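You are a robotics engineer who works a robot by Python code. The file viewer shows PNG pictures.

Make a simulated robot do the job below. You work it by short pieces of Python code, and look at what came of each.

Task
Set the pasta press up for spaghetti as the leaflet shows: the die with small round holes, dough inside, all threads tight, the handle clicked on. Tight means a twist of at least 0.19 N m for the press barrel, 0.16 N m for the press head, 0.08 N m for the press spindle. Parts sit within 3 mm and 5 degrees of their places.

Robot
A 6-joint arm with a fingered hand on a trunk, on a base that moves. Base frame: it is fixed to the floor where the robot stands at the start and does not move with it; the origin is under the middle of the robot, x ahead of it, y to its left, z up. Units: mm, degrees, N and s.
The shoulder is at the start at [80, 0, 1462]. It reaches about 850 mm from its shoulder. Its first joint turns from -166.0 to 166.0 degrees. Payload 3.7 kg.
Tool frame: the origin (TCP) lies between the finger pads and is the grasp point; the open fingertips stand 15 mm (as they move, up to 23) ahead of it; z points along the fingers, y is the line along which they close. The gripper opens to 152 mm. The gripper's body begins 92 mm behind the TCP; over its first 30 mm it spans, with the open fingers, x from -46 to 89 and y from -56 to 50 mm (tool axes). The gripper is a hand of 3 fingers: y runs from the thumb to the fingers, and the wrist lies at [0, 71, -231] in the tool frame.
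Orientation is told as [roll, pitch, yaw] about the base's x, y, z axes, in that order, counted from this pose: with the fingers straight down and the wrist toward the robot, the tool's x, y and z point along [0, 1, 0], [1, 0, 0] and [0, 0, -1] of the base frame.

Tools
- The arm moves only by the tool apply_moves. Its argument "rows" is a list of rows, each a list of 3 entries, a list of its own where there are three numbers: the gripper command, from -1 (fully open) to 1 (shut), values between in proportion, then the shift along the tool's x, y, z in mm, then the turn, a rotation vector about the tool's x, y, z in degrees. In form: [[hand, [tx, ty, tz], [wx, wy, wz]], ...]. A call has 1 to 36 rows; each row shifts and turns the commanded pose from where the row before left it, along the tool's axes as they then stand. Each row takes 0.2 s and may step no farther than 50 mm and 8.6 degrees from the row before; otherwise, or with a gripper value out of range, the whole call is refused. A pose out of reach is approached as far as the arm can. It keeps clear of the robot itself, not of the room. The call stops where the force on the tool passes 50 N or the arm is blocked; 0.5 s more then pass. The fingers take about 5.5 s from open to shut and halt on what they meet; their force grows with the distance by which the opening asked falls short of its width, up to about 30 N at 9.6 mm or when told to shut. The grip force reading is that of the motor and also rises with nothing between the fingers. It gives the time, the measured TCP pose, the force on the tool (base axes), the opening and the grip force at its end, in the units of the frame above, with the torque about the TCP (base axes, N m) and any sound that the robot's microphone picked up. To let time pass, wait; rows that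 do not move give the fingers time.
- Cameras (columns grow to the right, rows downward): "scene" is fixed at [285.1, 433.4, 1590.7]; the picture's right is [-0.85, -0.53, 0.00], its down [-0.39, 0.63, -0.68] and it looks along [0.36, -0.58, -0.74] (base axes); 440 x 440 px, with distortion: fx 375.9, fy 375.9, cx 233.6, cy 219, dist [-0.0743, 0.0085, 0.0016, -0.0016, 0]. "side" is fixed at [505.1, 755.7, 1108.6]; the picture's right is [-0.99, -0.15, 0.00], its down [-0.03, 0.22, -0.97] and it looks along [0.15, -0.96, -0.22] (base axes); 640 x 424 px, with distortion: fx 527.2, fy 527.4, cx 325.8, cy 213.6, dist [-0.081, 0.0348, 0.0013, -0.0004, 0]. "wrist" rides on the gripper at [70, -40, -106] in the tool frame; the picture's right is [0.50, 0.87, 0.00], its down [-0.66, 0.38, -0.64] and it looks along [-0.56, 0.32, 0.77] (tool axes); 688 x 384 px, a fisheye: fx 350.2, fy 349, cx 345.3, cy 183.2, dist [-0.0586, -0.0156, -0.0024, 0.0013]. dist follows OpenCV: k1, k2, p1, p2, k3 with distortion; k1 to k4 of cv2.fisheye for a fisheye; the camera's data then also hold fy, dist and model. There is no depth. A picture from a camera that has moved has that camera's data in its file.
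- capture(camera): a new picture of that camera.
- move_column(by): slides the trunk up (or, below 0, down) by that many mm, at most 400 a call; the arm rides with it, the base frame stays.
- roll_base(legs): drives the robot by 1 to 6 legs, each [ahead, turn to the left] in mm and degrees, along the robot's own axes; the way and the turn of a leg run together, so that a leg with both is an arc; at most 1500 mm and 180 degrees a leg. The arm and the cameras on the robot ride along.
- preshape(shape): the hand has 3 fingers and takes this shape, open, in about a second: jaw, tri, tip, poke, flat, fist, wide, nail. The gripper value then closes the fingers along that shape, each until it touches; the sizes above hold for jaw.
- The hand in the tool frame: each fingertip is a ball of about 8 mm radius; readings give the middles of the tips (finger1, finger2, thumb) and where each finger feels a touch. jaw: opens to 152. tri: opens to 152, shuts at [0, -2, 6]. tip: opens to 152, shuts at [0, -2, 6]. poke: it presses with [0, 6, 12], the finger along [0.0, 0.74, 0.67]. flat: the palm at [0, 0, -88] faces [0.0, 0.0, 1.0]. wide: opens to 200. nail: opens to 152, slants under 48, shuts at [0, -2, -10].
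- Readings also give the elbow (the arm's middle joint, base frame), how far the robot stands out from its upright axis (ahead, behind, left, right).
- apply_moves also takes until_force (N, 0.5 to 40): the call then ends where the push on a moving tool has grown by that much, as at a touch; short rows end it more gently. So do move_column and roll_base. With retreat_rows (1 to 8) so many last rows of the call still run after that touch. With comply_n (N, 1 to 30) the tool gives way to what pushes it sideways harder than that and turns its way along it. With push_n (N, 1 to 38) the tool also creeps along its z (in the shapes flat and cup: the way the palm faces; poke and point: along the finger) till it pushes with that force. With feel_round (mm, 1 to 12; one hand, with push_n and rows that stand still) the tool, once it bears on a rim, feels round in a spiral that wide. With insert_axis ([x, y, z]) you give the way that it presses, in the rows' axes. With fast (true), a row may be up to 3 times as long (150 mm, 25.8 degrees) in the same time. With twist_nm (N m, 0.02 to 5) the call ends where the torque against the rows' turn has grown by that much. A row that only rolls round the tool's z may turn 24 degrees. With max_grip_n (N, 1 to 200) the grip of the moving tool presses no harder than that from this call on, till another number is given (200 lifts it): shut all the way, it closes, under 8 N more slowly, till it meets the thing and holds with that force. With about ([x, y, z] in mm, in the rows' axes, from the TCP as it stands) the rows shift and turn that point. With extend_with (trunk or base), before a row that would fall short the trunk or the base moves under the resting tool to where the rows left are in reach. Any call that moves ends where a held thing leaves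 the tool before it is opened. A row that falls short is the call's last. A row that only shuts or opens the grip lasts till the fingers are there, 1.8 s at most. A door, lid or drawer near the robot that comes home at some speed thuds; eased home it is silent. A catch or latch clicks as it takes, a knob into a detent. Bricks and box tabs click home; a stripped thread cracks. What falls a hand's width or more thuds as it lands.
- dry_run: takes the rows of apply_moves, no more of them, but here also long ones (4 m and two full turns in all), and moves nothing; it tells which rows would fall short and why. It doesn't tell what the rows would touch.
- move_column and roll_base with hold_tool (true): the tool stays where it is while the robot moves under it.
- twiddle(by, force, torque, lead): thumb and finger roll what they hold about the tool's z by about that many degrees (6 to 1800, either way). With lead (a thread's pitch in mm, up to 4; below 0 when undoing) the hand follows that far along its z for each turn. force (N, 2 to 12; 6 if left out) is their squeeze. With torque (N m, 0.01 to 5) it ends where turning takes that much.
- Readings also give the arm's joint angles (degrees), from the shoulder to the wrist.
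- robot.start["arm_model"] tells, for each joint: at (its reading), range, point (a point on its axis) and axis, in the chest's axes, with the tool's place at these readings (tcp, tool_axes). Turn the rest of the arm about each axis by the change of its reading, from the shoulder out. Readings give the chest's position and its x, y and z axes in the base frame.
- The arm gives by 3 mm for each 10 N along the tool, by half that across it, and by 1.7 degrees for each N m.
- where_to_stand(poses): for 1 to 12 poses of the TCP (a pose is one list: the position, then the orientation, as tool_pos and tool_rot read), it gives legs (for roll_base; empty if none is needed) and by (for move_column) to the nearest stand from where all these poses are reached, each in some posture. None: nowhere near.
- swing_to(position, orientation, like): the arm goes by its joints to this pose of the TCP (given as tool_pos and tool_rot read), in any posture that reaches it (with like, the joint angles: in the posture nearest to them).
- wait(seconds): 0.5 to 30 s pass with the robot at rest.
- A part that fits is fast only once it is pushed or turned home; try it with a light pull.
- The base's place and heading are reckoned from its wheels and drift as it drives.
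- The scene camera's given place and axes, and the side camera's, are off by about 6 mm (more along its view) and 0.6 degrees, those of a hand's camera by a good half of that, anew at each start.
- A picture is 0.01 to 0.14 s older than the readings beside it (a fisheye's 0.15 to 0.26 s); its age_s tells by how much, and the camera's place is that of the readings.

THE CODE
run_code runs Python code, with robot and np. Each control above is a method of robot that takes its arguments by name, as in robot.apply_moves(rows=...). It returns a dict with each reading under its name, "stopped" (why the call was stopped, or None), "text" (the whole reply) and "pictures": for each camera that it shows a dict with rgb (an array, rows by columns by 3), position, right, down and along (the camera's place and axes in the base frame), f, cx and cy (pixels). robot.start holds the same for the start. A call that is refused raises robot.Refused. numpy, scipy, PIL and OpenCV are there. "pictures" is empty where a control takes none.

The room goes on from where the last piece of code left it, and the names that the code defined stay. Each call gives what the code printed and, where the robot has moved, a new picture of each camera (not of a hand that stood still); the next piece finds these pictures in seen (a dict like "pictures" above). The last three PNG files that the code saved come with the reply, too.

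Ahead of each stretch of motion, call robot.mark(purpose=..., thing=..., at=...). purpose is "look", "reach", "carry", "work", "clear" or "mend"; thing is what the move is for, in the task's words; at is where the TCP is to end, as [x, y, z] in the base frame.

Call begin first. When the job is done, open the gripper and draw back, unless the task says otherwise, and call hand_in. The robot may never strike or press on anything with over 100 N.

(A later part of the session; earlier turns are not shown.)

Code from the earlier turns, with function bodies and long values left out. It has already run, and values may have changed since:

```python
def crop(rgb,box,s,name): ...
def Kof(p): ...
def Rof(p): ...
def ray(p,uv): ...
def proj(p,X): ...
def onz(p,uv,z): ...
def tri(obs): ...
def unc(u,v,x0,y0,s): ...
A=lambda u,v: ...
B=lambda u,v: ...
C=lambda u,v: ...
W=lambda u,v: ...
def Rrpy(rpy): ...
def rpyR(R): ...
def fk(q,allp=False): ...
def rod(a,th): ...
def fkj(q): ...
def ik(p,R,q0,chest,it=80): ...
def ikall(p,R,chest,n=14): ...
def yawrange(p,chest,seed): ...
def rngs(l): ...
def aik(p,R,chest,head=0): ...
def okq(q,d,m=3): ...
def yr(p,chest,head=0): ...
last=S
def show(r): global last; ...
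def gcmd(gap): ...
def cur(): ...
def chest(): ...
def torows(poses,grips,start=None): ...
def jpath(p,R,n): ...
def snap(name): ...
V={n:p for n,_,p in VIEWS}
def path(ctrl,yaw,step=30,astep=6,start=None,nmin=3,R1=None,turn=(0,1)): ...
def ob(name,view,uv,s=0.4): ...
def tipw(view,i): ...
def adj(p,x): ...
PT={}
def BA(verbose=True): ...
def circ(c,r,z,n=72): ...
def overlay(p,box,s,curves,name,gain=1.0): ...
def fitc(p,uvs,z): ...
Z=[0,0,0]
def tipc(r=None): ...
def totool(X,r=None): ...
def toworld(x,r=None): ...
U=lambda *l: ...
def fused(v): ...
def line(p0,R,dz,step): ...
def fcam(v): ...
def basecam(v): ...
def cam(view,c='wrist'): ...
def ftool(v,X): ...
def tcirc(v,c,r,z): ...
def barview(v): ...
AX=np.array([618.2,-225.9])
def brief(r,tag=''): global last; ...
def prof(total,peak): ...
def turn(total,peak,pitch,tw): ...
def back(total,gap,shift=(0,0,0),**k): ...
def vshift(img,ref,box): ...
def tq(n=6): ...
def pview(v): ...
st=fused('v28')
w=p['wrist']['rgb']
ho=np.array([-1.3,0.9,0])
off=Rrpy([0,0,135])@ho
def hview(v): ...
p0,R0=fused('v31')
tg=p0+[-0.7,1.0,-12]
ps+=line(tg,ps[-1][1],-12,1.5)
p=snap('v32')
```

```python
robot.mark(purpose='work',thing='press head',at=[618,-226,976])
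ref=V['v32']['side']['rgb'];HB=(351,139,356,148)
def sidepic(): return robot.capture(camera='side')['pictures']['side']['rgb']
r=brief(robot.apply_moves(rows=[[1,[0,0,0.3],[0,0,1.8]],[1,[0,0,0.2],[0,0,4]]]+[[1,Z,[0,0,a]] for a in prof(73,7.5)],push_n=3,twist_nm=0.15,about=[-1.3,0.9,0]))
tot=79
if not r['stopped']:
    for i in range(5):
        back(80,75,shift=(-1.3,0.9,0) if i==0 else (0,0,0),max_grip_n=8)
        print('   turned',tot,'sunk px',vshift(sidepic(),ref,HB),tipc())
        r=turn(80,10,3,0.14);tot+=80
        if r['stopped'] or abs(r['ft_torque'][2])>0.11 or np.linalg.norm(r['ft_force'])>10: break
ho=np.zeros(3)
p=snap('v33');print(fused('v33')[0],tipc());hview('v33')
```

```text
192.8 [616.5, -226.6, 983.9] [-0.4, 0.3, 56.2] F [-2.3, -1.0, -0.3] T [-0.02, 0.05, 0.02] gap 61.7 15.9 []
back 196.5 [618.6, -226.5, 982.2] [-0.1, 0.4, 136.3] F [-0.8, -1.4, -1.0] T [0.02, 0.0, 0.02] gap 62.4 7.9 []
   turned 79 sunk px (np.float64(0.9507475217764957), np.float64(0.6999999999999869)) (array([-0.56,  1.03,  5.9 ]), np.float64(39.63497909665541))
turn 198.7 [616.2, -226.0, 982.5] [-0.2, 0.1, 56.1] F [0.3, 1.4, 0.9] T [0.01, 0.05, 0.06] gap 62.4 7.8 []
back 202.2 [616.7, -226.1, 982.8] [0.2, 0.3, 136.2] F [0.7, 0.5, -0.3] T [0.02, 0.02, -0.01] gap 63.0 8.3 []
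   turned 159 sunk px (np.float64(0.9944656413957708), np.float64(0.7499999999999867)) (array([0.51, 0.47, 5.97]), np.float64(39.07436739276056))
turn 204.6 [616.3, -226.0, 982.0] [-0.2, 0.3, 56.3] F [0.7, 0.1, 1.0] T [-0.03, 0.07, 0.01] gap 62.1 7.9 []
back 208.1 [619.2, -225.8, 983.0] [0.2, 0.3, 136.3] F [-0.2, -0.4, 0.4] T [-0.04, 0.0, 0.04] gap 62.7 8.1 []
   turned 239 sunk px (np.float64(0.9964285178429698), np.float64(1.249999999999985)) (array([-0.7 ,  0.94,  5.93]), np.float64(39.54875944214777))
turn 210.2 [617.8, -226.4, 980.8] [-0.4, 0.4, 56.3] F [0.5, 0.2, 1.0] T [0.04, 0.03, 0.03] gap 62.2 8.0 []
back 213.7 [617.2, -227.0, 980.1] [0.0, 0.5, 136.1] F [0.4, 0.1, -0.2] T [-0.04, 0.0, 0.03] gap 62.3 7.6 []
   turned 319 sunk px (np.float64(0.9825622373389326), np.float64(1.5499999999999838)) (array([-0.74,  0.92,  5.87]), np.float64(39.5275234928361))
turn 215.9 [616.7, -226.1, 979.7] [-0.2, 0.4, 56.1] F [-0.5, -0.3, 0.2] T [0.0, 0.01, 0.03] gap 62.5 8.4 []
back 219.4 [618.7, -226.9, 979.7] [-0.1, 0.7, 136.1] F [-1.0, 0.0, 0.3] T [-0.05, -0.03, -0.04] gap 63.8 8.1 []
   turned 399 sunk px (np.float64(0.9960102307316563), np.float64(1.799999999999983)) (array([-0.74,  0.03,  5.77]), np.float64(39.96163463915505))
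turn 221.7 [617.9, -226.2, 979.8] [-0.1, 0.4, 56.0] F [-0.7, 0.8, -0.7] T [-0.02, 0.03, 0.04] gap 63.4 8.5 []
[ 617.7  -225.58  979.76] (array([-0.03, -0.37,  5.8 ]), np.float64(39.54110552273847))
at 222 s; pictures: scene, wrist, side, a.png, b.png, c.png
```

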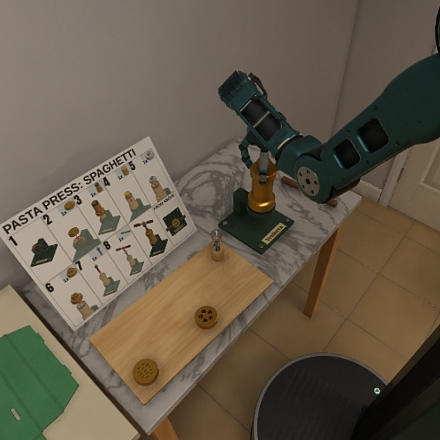

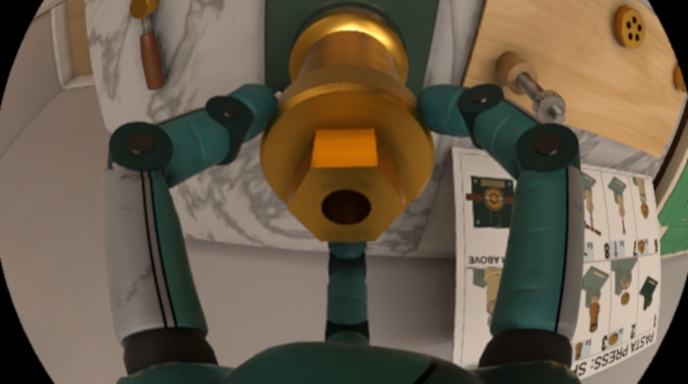

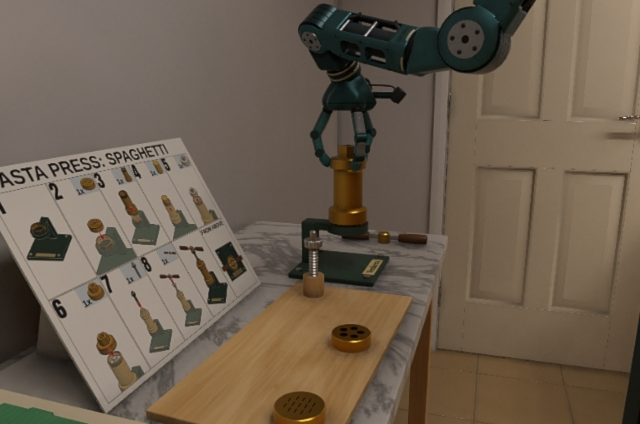

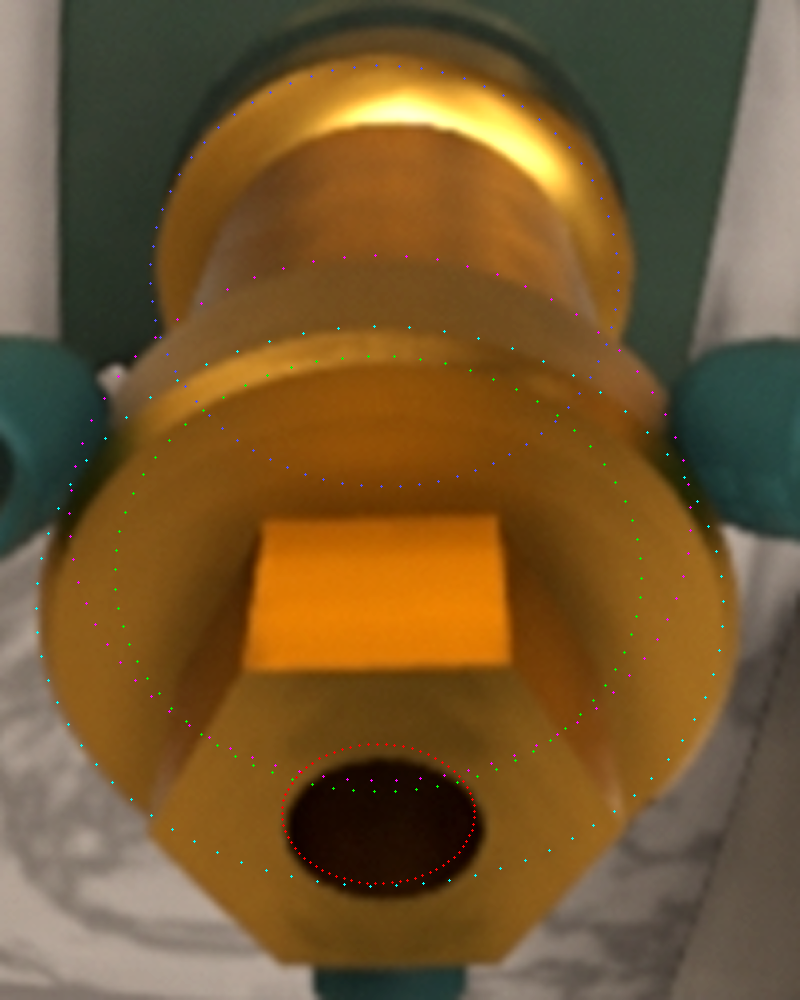

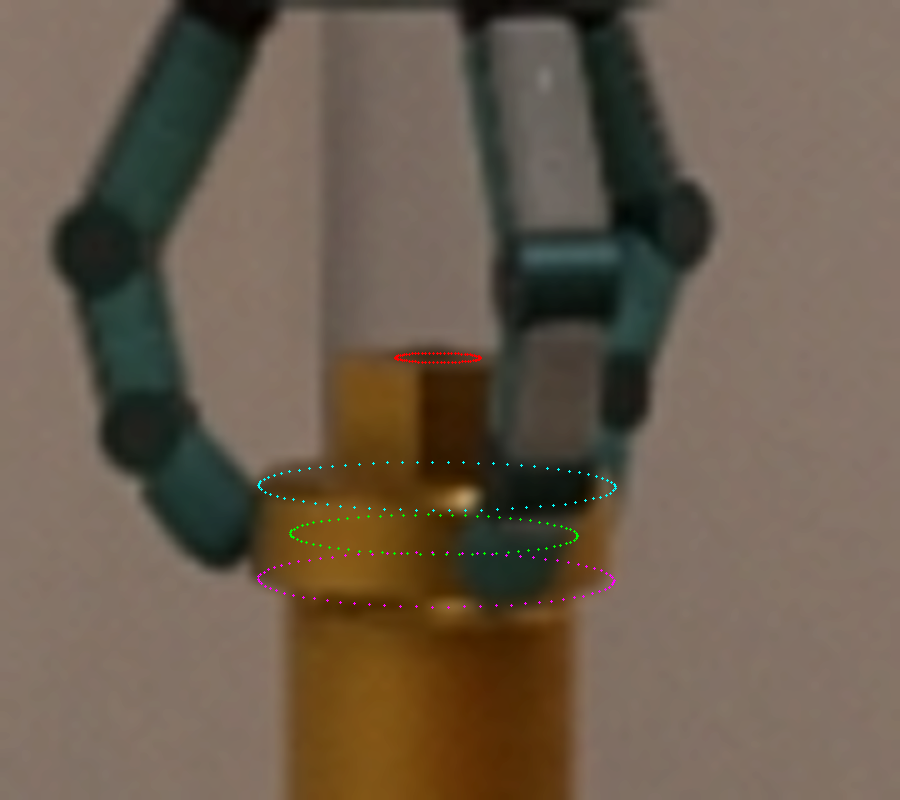

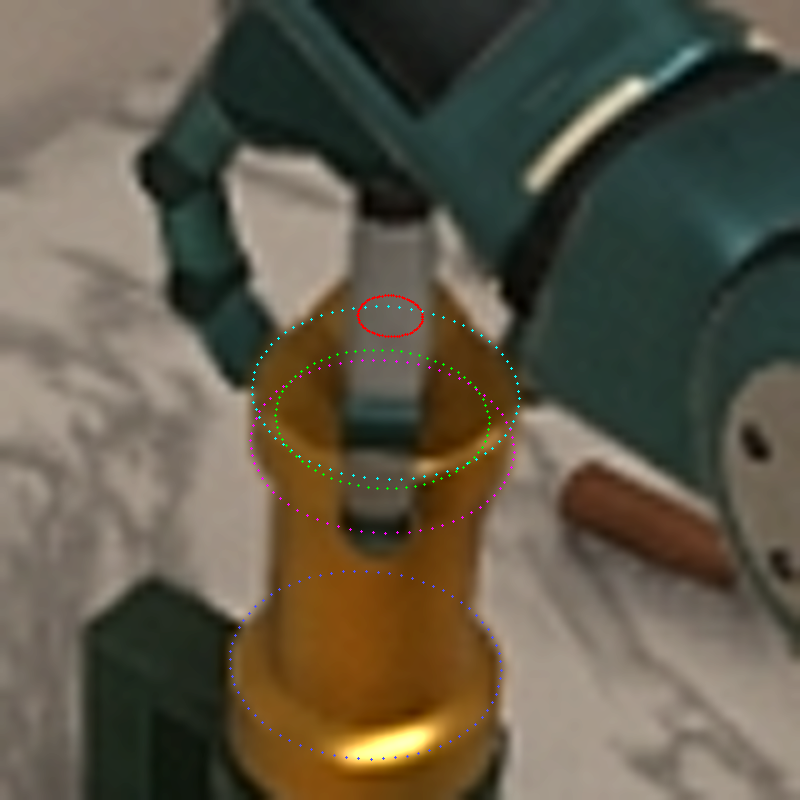

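```python
for i in range(10):
    back(80,75)
    print('   turned',tot,'sunk px',vshift(sidepic(),ref,HB))
    r=turn(80,8 if tot<840 else 6.2,3,0.13);tot+=80
    if r['stopped'] or abs(r['ft_torque'][2])>0.11 or np.linalg.norm(r['ft_force'])>10: break
p=snap('v34');print(fused('v34')[0],tipc());hview('v34')
```

```text
back 225.2 [619.3, -226.2, 979.7] [0.0, 0.2, 136.3] F [0.8, 0.1, -0.5] T [-0.02, -0.01, 0.0] gap 62.0 8.2 []
   turned 479 sunk px (np.float64(0.996232460459671), np.float64(2.399999999999981))
turn 227.8 [618.0, -226.6, 978.8] [-0.4, 0.2, 55.9] F [0.6, -2.6, -0.4] T [-0.02, 0.03, 0.03] gap 62.2 8.0 []
back 231.4 [618.4, -226.2, 978.3] [-0.3, 0.3, 136.1] F [-0.7, -0.3, -0.2] T [-0.05, -0.01, 0.01] gap 63.9 7.8 []
   turned 559 sunk px (np.float64(0.9851563333898096), np.float64(2.59999999999998))
turn 234.0 [618.8, -226.5, 978.1] [-0.5, 0.2, 56.1] F [-0.3, 0.3, 0.0] T [-0.01, 0.03, 0.02] gap 63.9 8.0 []
back 237.4 [619.3, -226.0, 978.5] [0.2, 0.2, 135.9] F [0.1, -0.2, -0.8] T [0.0, 0.02, 0.0] gap 63.2 7.7 []
   turned 639 sunk px (np.float64(0.9951058380443428), np.float64(2.899999999999979))
turn 240.0 [618.2, -226.0, 977.5] [-0.2, 0.3, 56.2] F [0.5, -1.3, 3.0] T [0.02, 0.07, 0.05] gap 62.8 8.0 []
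back 243.7 [618.6, -225.8, 977.2] [0.1, 0.5, 136.1] F [0.6, 0.8, -0.4] T [-0.01, -0.01, 0.01] gap 62.2 7.9 []
   turned 719 sunk px (np.float64(0.9959635481306679), np.float64(3.3999999999999773))
turn 246.3 [619.7, -225.8, 976.2] [-0.1, 0.3, 56.0] F [0.7, -1.6, 0.6] T [-0.04, 0.08, 0.0] gap 62.3 7.8 []
back 249.9 [618.9, -226.4, 973.9] [-0.1, 0.4, 136.1] F [1.0, 0.6, -0.7] T [-0.01, 0.02, -0.02] gap 62.9 8.2 []
   turned 799 sunk px (np.float64(0.9804935499134162), np.float64(3.799999999999976))
turn 252.9 [619.2, -226.8, 975.3] [-0.3, 0.3, 56.3] F [0.5, -1.2, -0.4] T [0.01, 0.0, 0.04] gap 62.7 8.1 []
back 257.1 [618.9, -225.6, 975.8] [0.1, 0.5, 136.2] F [1.5, 0.7, 1.1] T [-0.03, 0.03, -0.03] gap 63.6 8.0 []
   turned 879 sunk px (np.float64(0.9974336236604039), np.float64(3.9499999999999753))
turn 260.4 [618.2, -226.8, 974.2] [-0.1, 0.1, 56.3] F [0.6, 0.1, 3.1] T [0.02, 0.01, 0.07] gap 63.6 8.1 []
back 264.0 [617.7, -226.9, 974.1] [0.1, 0.3, 136.4] F [-0.3, -0.3, -0.3] T [0.01, -0.02, 0.03] gap 62.6 8.4 []
   turned 959 sunk px (np.float64(0.9864983400576679), np.float64(4.549999999999973))
turn 267.3 [617.5, -226.3, 973.3] [-0.4, 0.2, 56.4] F [-0.2, 2.2, 1.4] T [-0.03, 0.05, 0.02] gap 62.5 8.1 []
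back 270.8 [618.5, -226.4, 973.7] [0.1, 0.4, 136.4] F [0.8, 0.0, -0.6] T [0.01, 0.01, 0.05] gap 62.8 8.1 []
   turned 1039 sunk px (np.float64(0.9823071522647241), np.float64(4.799999999999972))
turn 272.6 [618.0, -227.6, 971.9] [0.0, 0.6, 105.1] F [0.6, -0.4, 0.8] T [-0.01, 0.01, -0.18] gap 62.3 8.3 ['stopped in row 7: the torque grew by the amount asked; the commanded pose is now the measured one']
[ 618.01 -227.18  972.52] (array([-0.15,  1.31,  6.03]), np.float64(39.810031399133564))
at 273 s; pictures: scene, wrist, side, a.png, b.png, c.png
```

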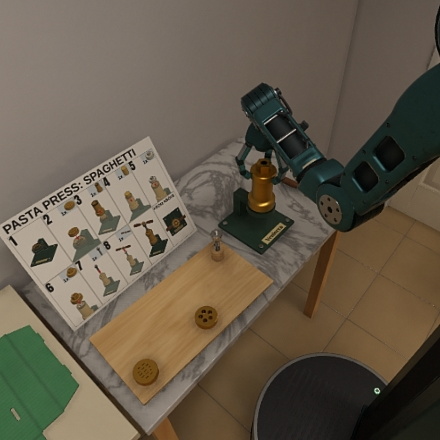

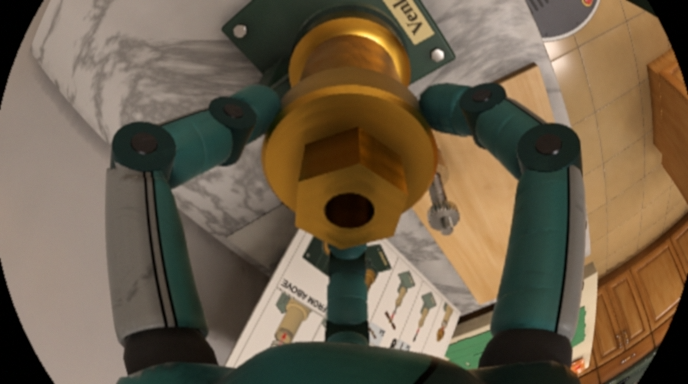

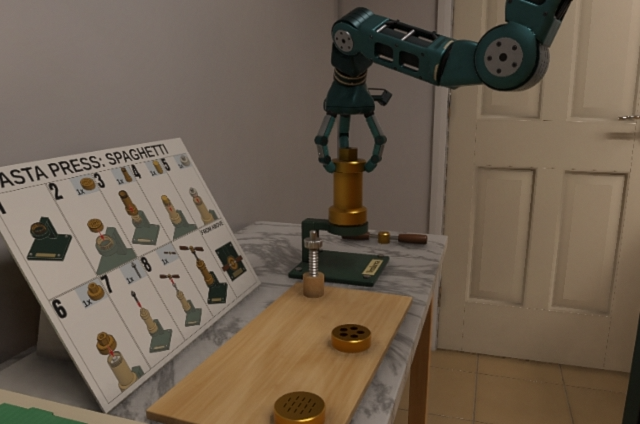

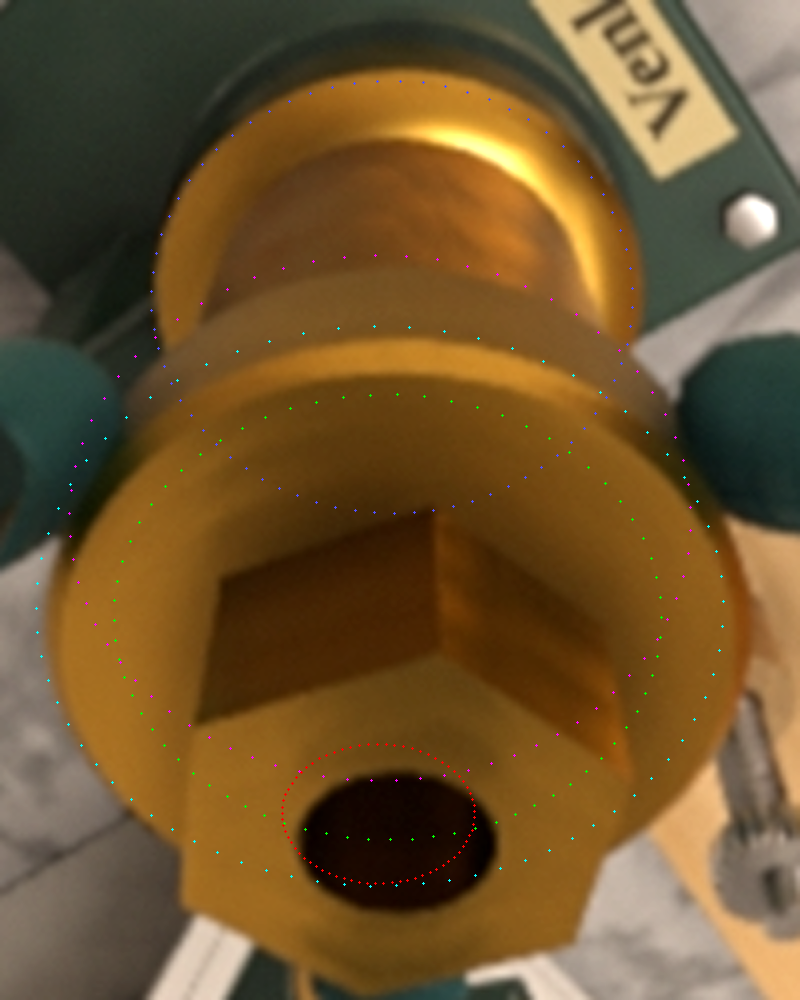

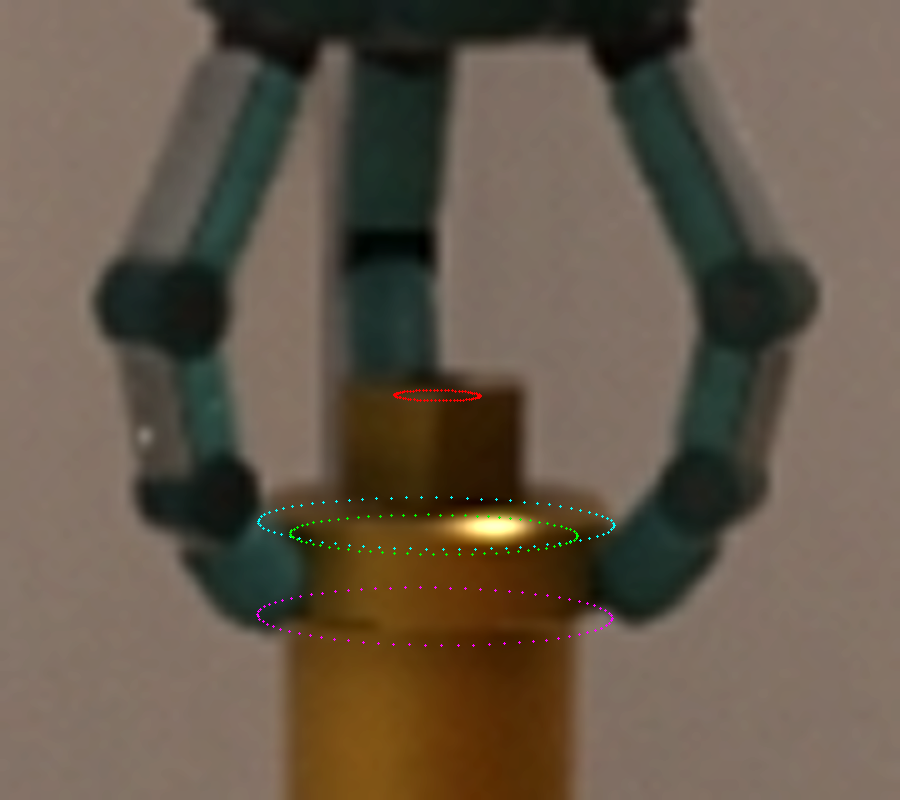

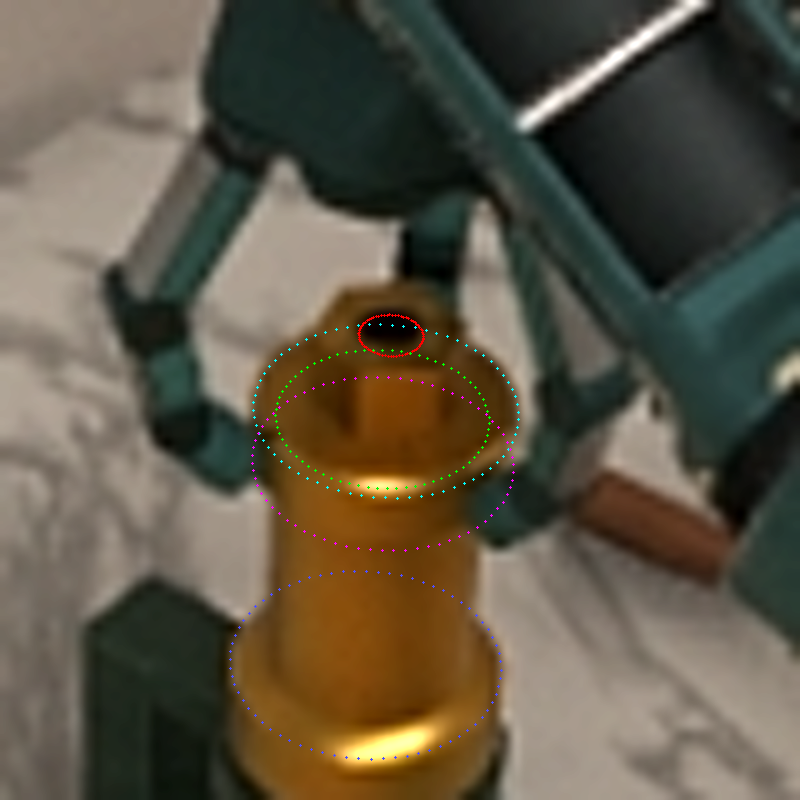

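```python
r=brief(robot.apply_moves(rows=[[1,Z,[0,0,1]]]*4),'snug')
ims=[V['v34']['wrist']['rgb'][110:260,280:420],robot.capture(camera='wrist')['pictures']['wrist']['rgb'][110:260,280:420]]
for i in range(5):
    if r['ft_torque'][2]>=0.26: break
    r=brief(robot.apply_moves(rows=[[1,Z,[0,0,.8]]]*2),'snug')
ims.append(robot.capture(camera='wrist')['pictures']['wrist']['rgb'][110:260,280:420])
crop(np.hstack(ims),(0,0,420,150),3,'a.png')
s=PT['spindle top']
cur_=[circ(s,5,s[2]),circ(s,14,s[2]-15),circ(s,14,s[2]-27),circ(s,7,806),circ(s,17,804),circ(s,17,773)]
overlay(cam('v34','side'),(285,220,345,310),12,cur_,'b.png',1.3)
overlay(cam('v22'),(220,0,400,120),6,cur_[:3],'c.png',1.3);
```

```text
snug 273.9 [617.9, -227.5, 971.8] [-0.2, 0.4, 101.9] F [-1.2, -0.6, 0.0] T [-0.03, 0.04, 0.27] gap 62.3 8.1 []
at 274 s; pictures: scene, wrist, side, a.png, b.png, c.png
```

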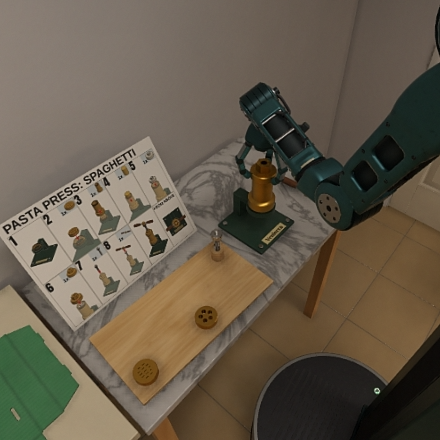

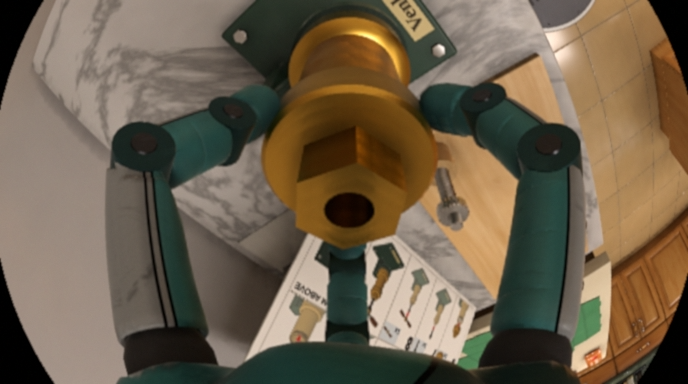

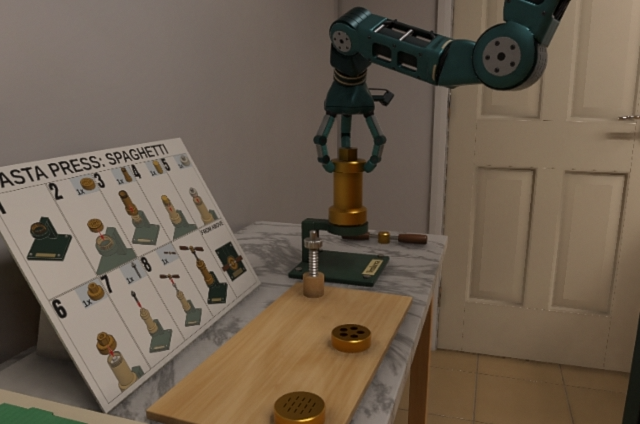

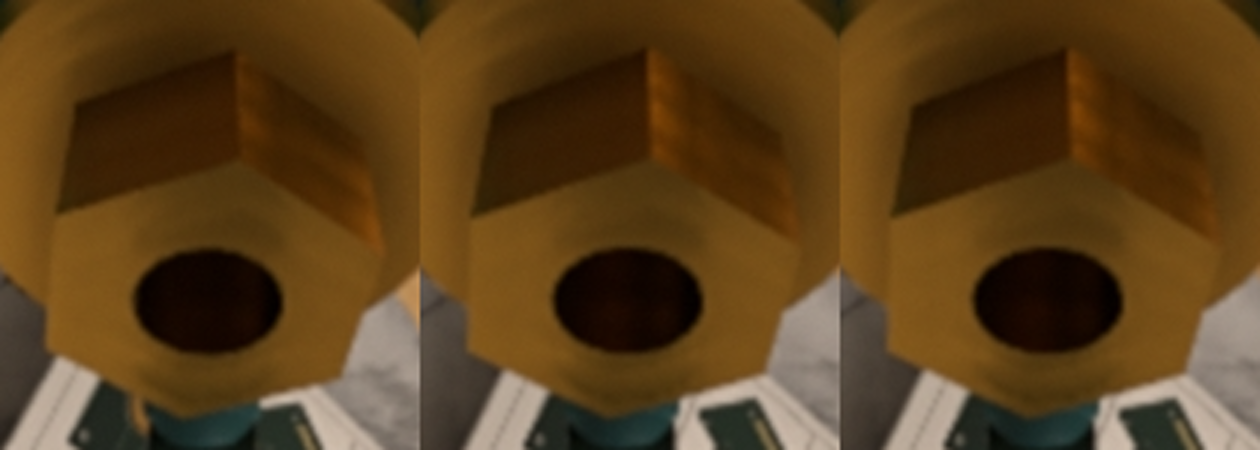

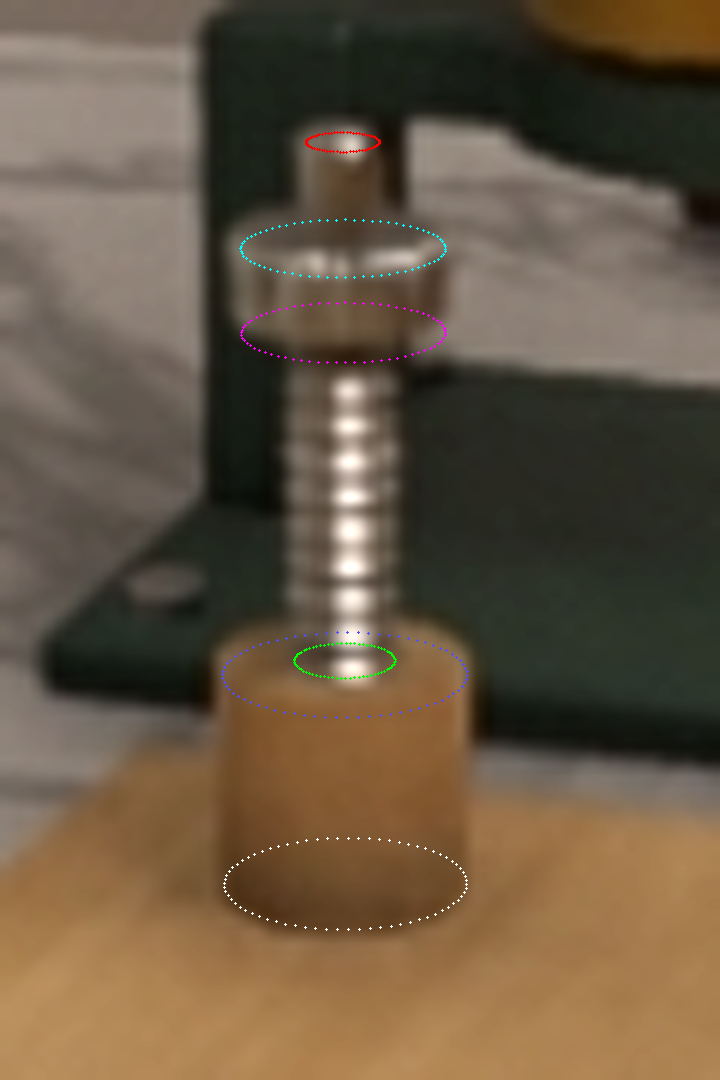

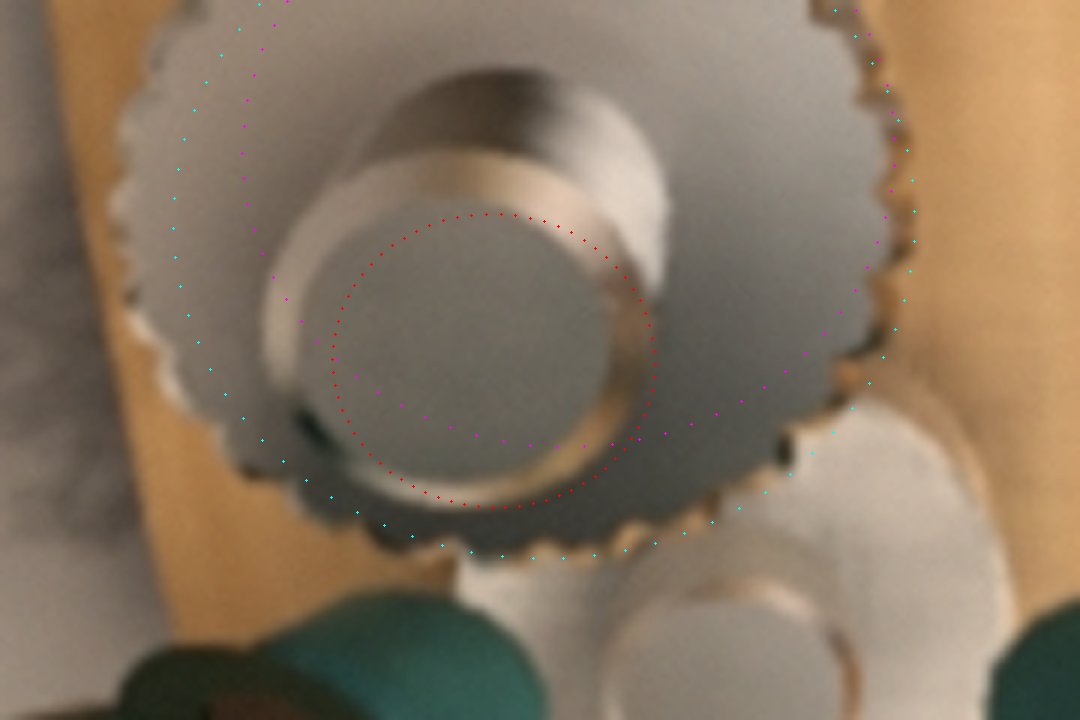

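```python
p0,R0=cur()
robot.mark(purpose='clear',thing='press head',at=p0.tolist())
brief(robot.apply_moves(rows=[[gcmd(80),Z,Z]]))
p0,R0=cur();tg=np.array([656.6,-63.3,900.])
ps=path([p0+[0,0,75],tg+[0,0,150],tg],130,step=24)
print(np.array([p for p,_ in ps]))
print(yr([618,-226,1110],chest()),yr([618,-226,1092],chest()),yr([618,-226,1070],chest()))
robot.mark(purpose='reach',thing='press spindle',at=tg.tolist())
brief(robot.apply_moves(rows=torows(ps,[gcmd(80)]*3+[gcmd(46)]*(len(ps)-3))))
p=snap('v35');print(fused('v35')[0])
s=np.array([656.6,-63.3,881])
cur_=[circ(s,5,s[2]),circ(s,15,s[2]-14),circ(s,15,s[2]-26),circ(s,17.5,806),circ(s,17.5,773)]
overlay(cam('v35'),(270,0,420,180),6,cur_,'a.png',1.1);overlay(cam('v35','side'),(275,190,355,310),8,cur_,'b.png',1.3);
```

```text
275.0 [618.0, -227.5, 971.8] [-0.1, 0.4, 101.5] F [-0.8, -0.3, 0.5] T [0.02, -0.01, -0.02] gap 78.6 0.0 []
[[ 618.11 -227.01  982.9 ]
 [ 618.79 -224.12  999.21]
 [ 620.81 -215.53 1018.38]
 [ 624.92 -198.05 1035.31]
 [ 630.78 -173.12 1045.26]
 [ 637.47 -144.68 1048.41]
 [ 644.25 -115.83 1042.97]
 [ 649.75  -92.43 1024.9 ]
 [ 653.16  -77.94  999.64]
 [ 655.03  -69.99  973.3 ]
 [ 655.98  -65.93  948.81]
 [ 656.42  -64.07  927.71]
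 [ 656.57  -63.42  911.11]
 [ 656.6   -63.3   900.  ]]
[[90, 130], [165, 205]] [[80, 130], [165, 215]] [[75, 135], [160, 220]]
 278.3 [658.9, -64.3, 901.2] [-0.1, 0.0, 129.9] F [0.1, 0.1, 0.3] T [0.01, 0.05, -0.01] gap 45.0 0.0 []
[658.36 -63.49 901.29]
at 278 s; pictures: scene, wrist, side, a.png, b.png
```

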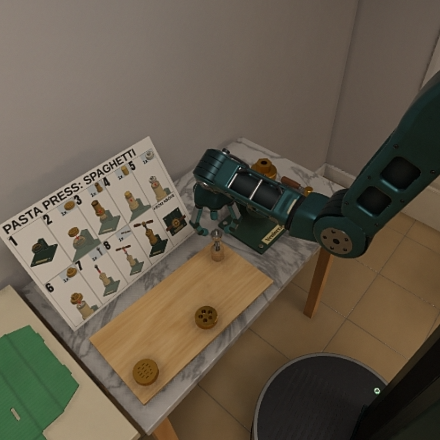

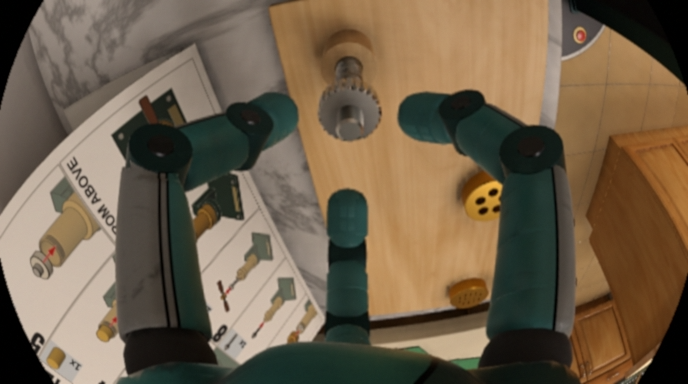

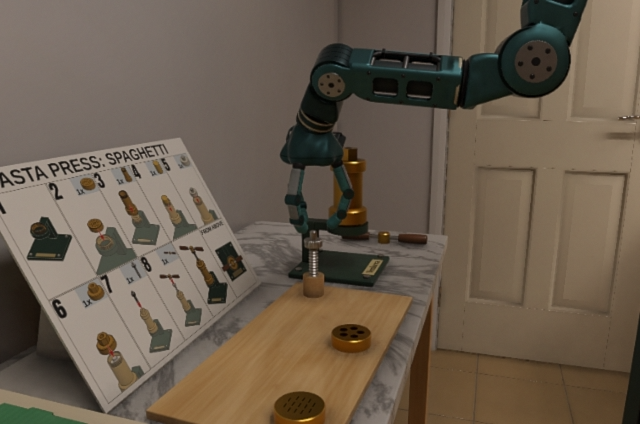

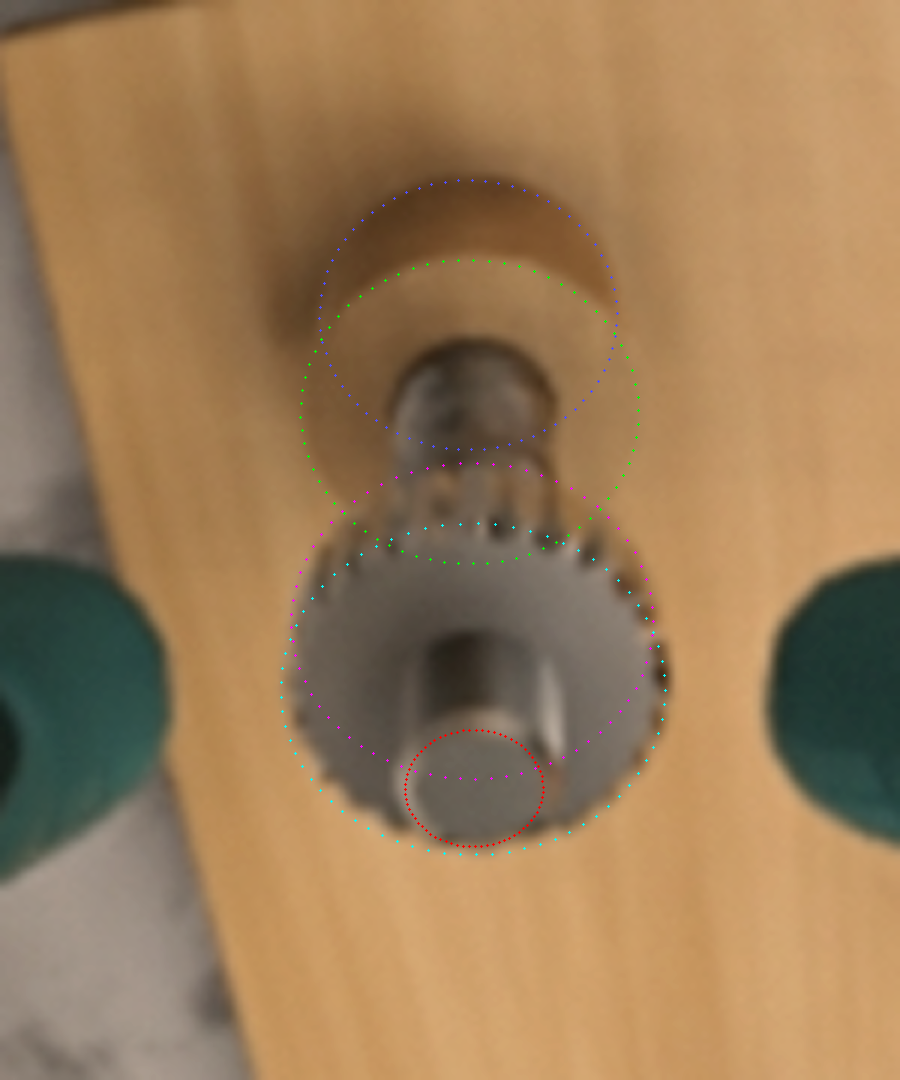

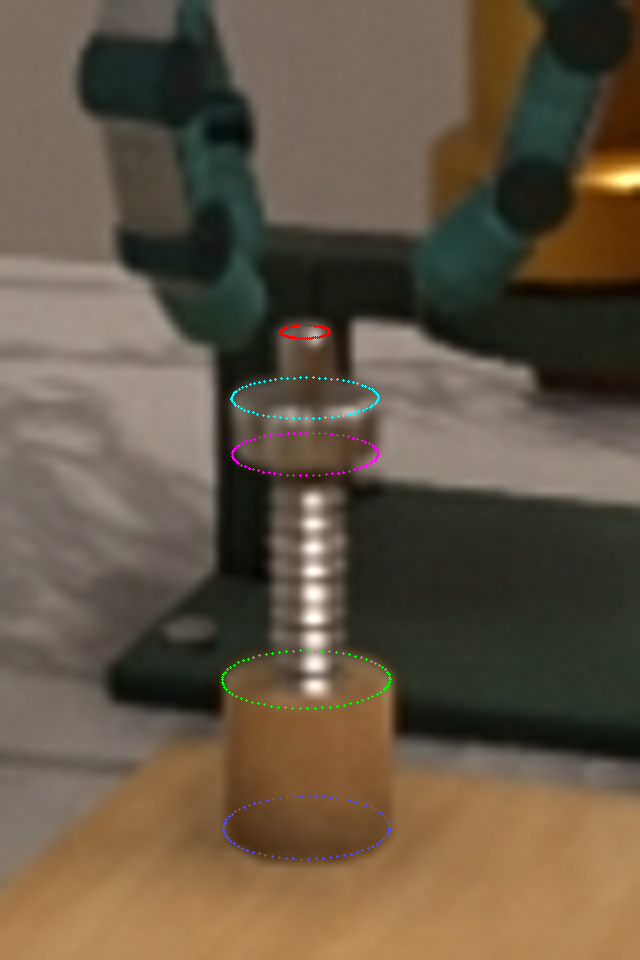

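```python
st=fused('v35');tg=np.array([656.6,-63.6,866.])
robot.mark(purpose='reach',thing='press spindle',at=tg.tolist())
show(robot.apply_moves(rows=torows(path([tg+[0,0,18],tg],130,step=7,start=st),gcmd(41),start=st)+[[1,Z,Z]],max_grip_n=14))
print(tipc());p=snap('v36');w=p['wrist']['rgb'];print(fused('v36')[0])
so=tipc()[0]*[1,1,0]
def sview(v,L=92,wb=(270,0,420,200),sb=(275,170,355,310)):
    cur_=[tcirc(v,so,5,-15),tcirc(v,so,15,-1),tcirc(v,so,15,11),tcirc(v,so,7,L),circ(AX,8,1000)]
    overlay(cam(v),wb,5,cur_,'a.png',1.1);overlay(cam(v,'side'),sb,8,cur_,'b.png',1.3);return cur_
if last['finger_force']>10 and all(t is not None for t in last['touch']):
    p0=cur()[0]
    robot.mark(purpose='carry',thing='press spindle',at=(p0+[0,0,55]).tolist())
    show(robot.apply_moves(rows=[[1,[0,0,-a],Z] for a in [3,6,8,9,10,11,8]]))
    p=snap('v37');print(tipc(),fused('v37')[0]);sview('v37')
else: sview('v36')
```

```text
clock=281.1 tool_pos=[655.5, -62.9, 865.5] tool_rot=[0.0, 0.0, 129.9] ft_force=[-0.2, 0.2, -0.4] ft_torque=[0.02, 0.01, -0.01] finger_gap=25.6 finger_force=9.9
    fingertips: [[16.9, 10.0, 5.1], [-16.3, 10.4, 6.2], [0.1, -22.0, 6.6]]
    touch: [[12.1, 5.8, 5.8], [-13.1, 7.1, 6.2], [1.2, -15.1, 6.4]]
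    joint angles: [1.9, 9.4, 0.0, 77.5, -32.9, -62.0, -122.4]
    joints allow a turn about the tool's z of: [310.0, -30.0]
    chest position: [179.0, 2.4, 1475.2]
(array([ 0.16, -1.62,  5.97]), np.float64(20.379847899995617))
[654.96 -63.35 864.72]
at 281 s; pictures: scene, wrist, side, a.png, b.png
```

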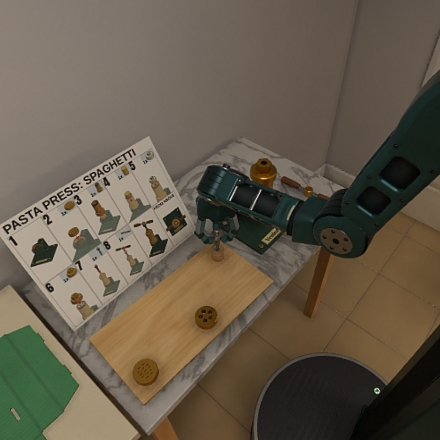

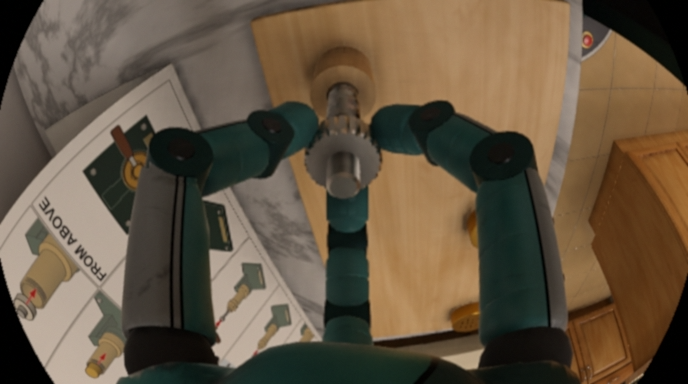

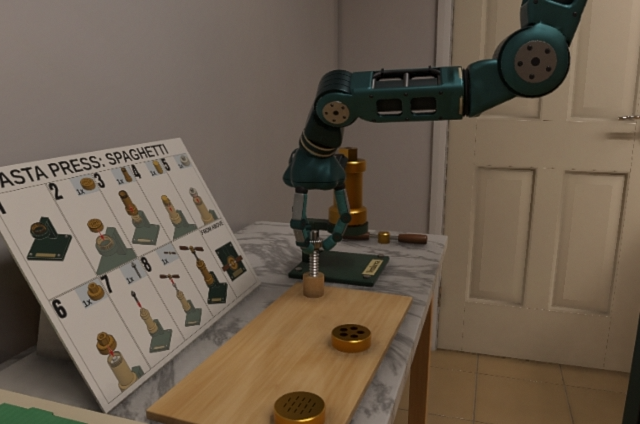

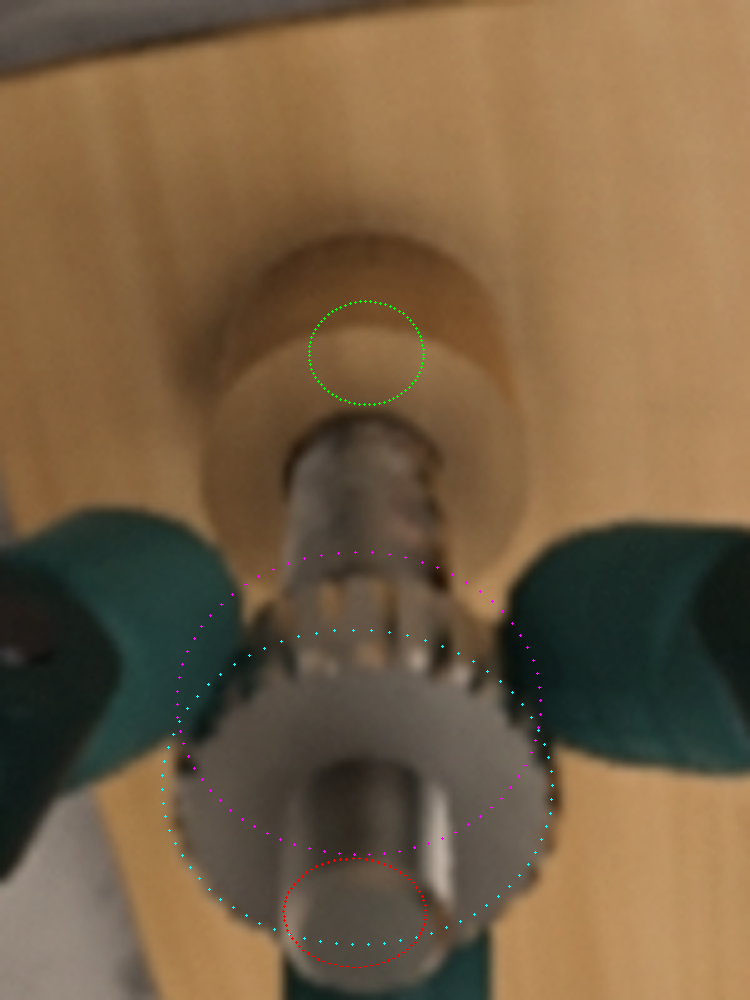

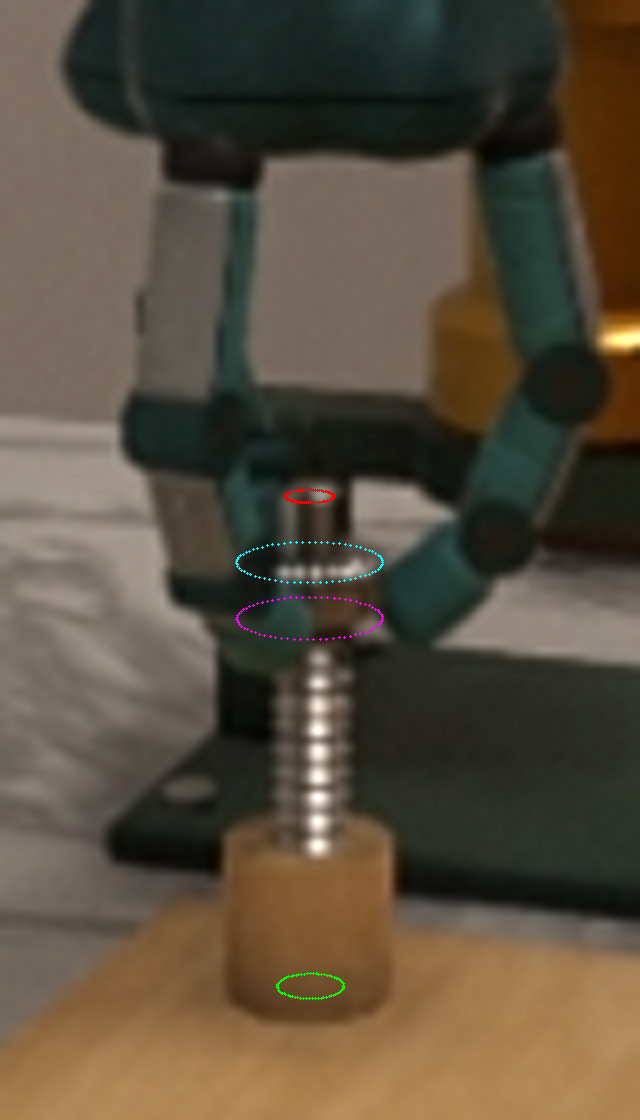

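```python
p0=cur()[0]
robot.mark(purpose='carry',thing='press spindle',at=(p0+[0,0,55]).tolist())
show(robot.apply_moves(rows=[[1,[0,0,-a],Z] for a in [3,6,8,9,10,11,8]]))
so=np.array([-0.5,-1,0])
def sview(v,L=90,wb=(270,0,420,210),sb=(275,170,355,310)):
    cur_=[tcirc(v,so,5,-17),tcirc(v,so,15,-3),tcirc(v,so,15,9),tcirc(v,so,7,L),circ(AX,8,1000)]
    overlay(cam(v),wb,5,cur_,'a.png',1.1);overlay(cam(v,'side'),sb,8,cur_,'b.png',1.3);return cur_
p=snap('v37');print(tipc(),fused('v37')[0]);sview('v37');
```

```text
clock=283.1 tool_pos=[655.9, -63.2, 919.2] tool_rot=[-0.1, 0.0, 129.9] ft_force=[-0.4, -0.3, -1.4] ft_torque=[0.0, 0.01, -0.04] finger_gap=25.6 finger_force=14.1
    fingertips: [[16.1, 9.5, 6.0], [-16.3, 10.4, 6.2], [0.1, -22.0, 6.6]]
    touch: [[12.3, 6.3, 5.9], [-12.3, 7.2, 6.2], [0.8, -16.6, 5.4]]
    joint angles: [1.9, 8.8, 0.0, 90.4, -30.2, -72.5, -129.4]
    joints allow a turn about the tool's z of: [80.0, -30.0]
    chest position: [178.8, 2.4, 1475.3]
(array([-0.43, -1.92,  6.27]), np.float64(20.08950499210912)) [655.83 -63.41 919.85]
at 283 s; pictures: scene, wrist, side, a.png, b.png
```

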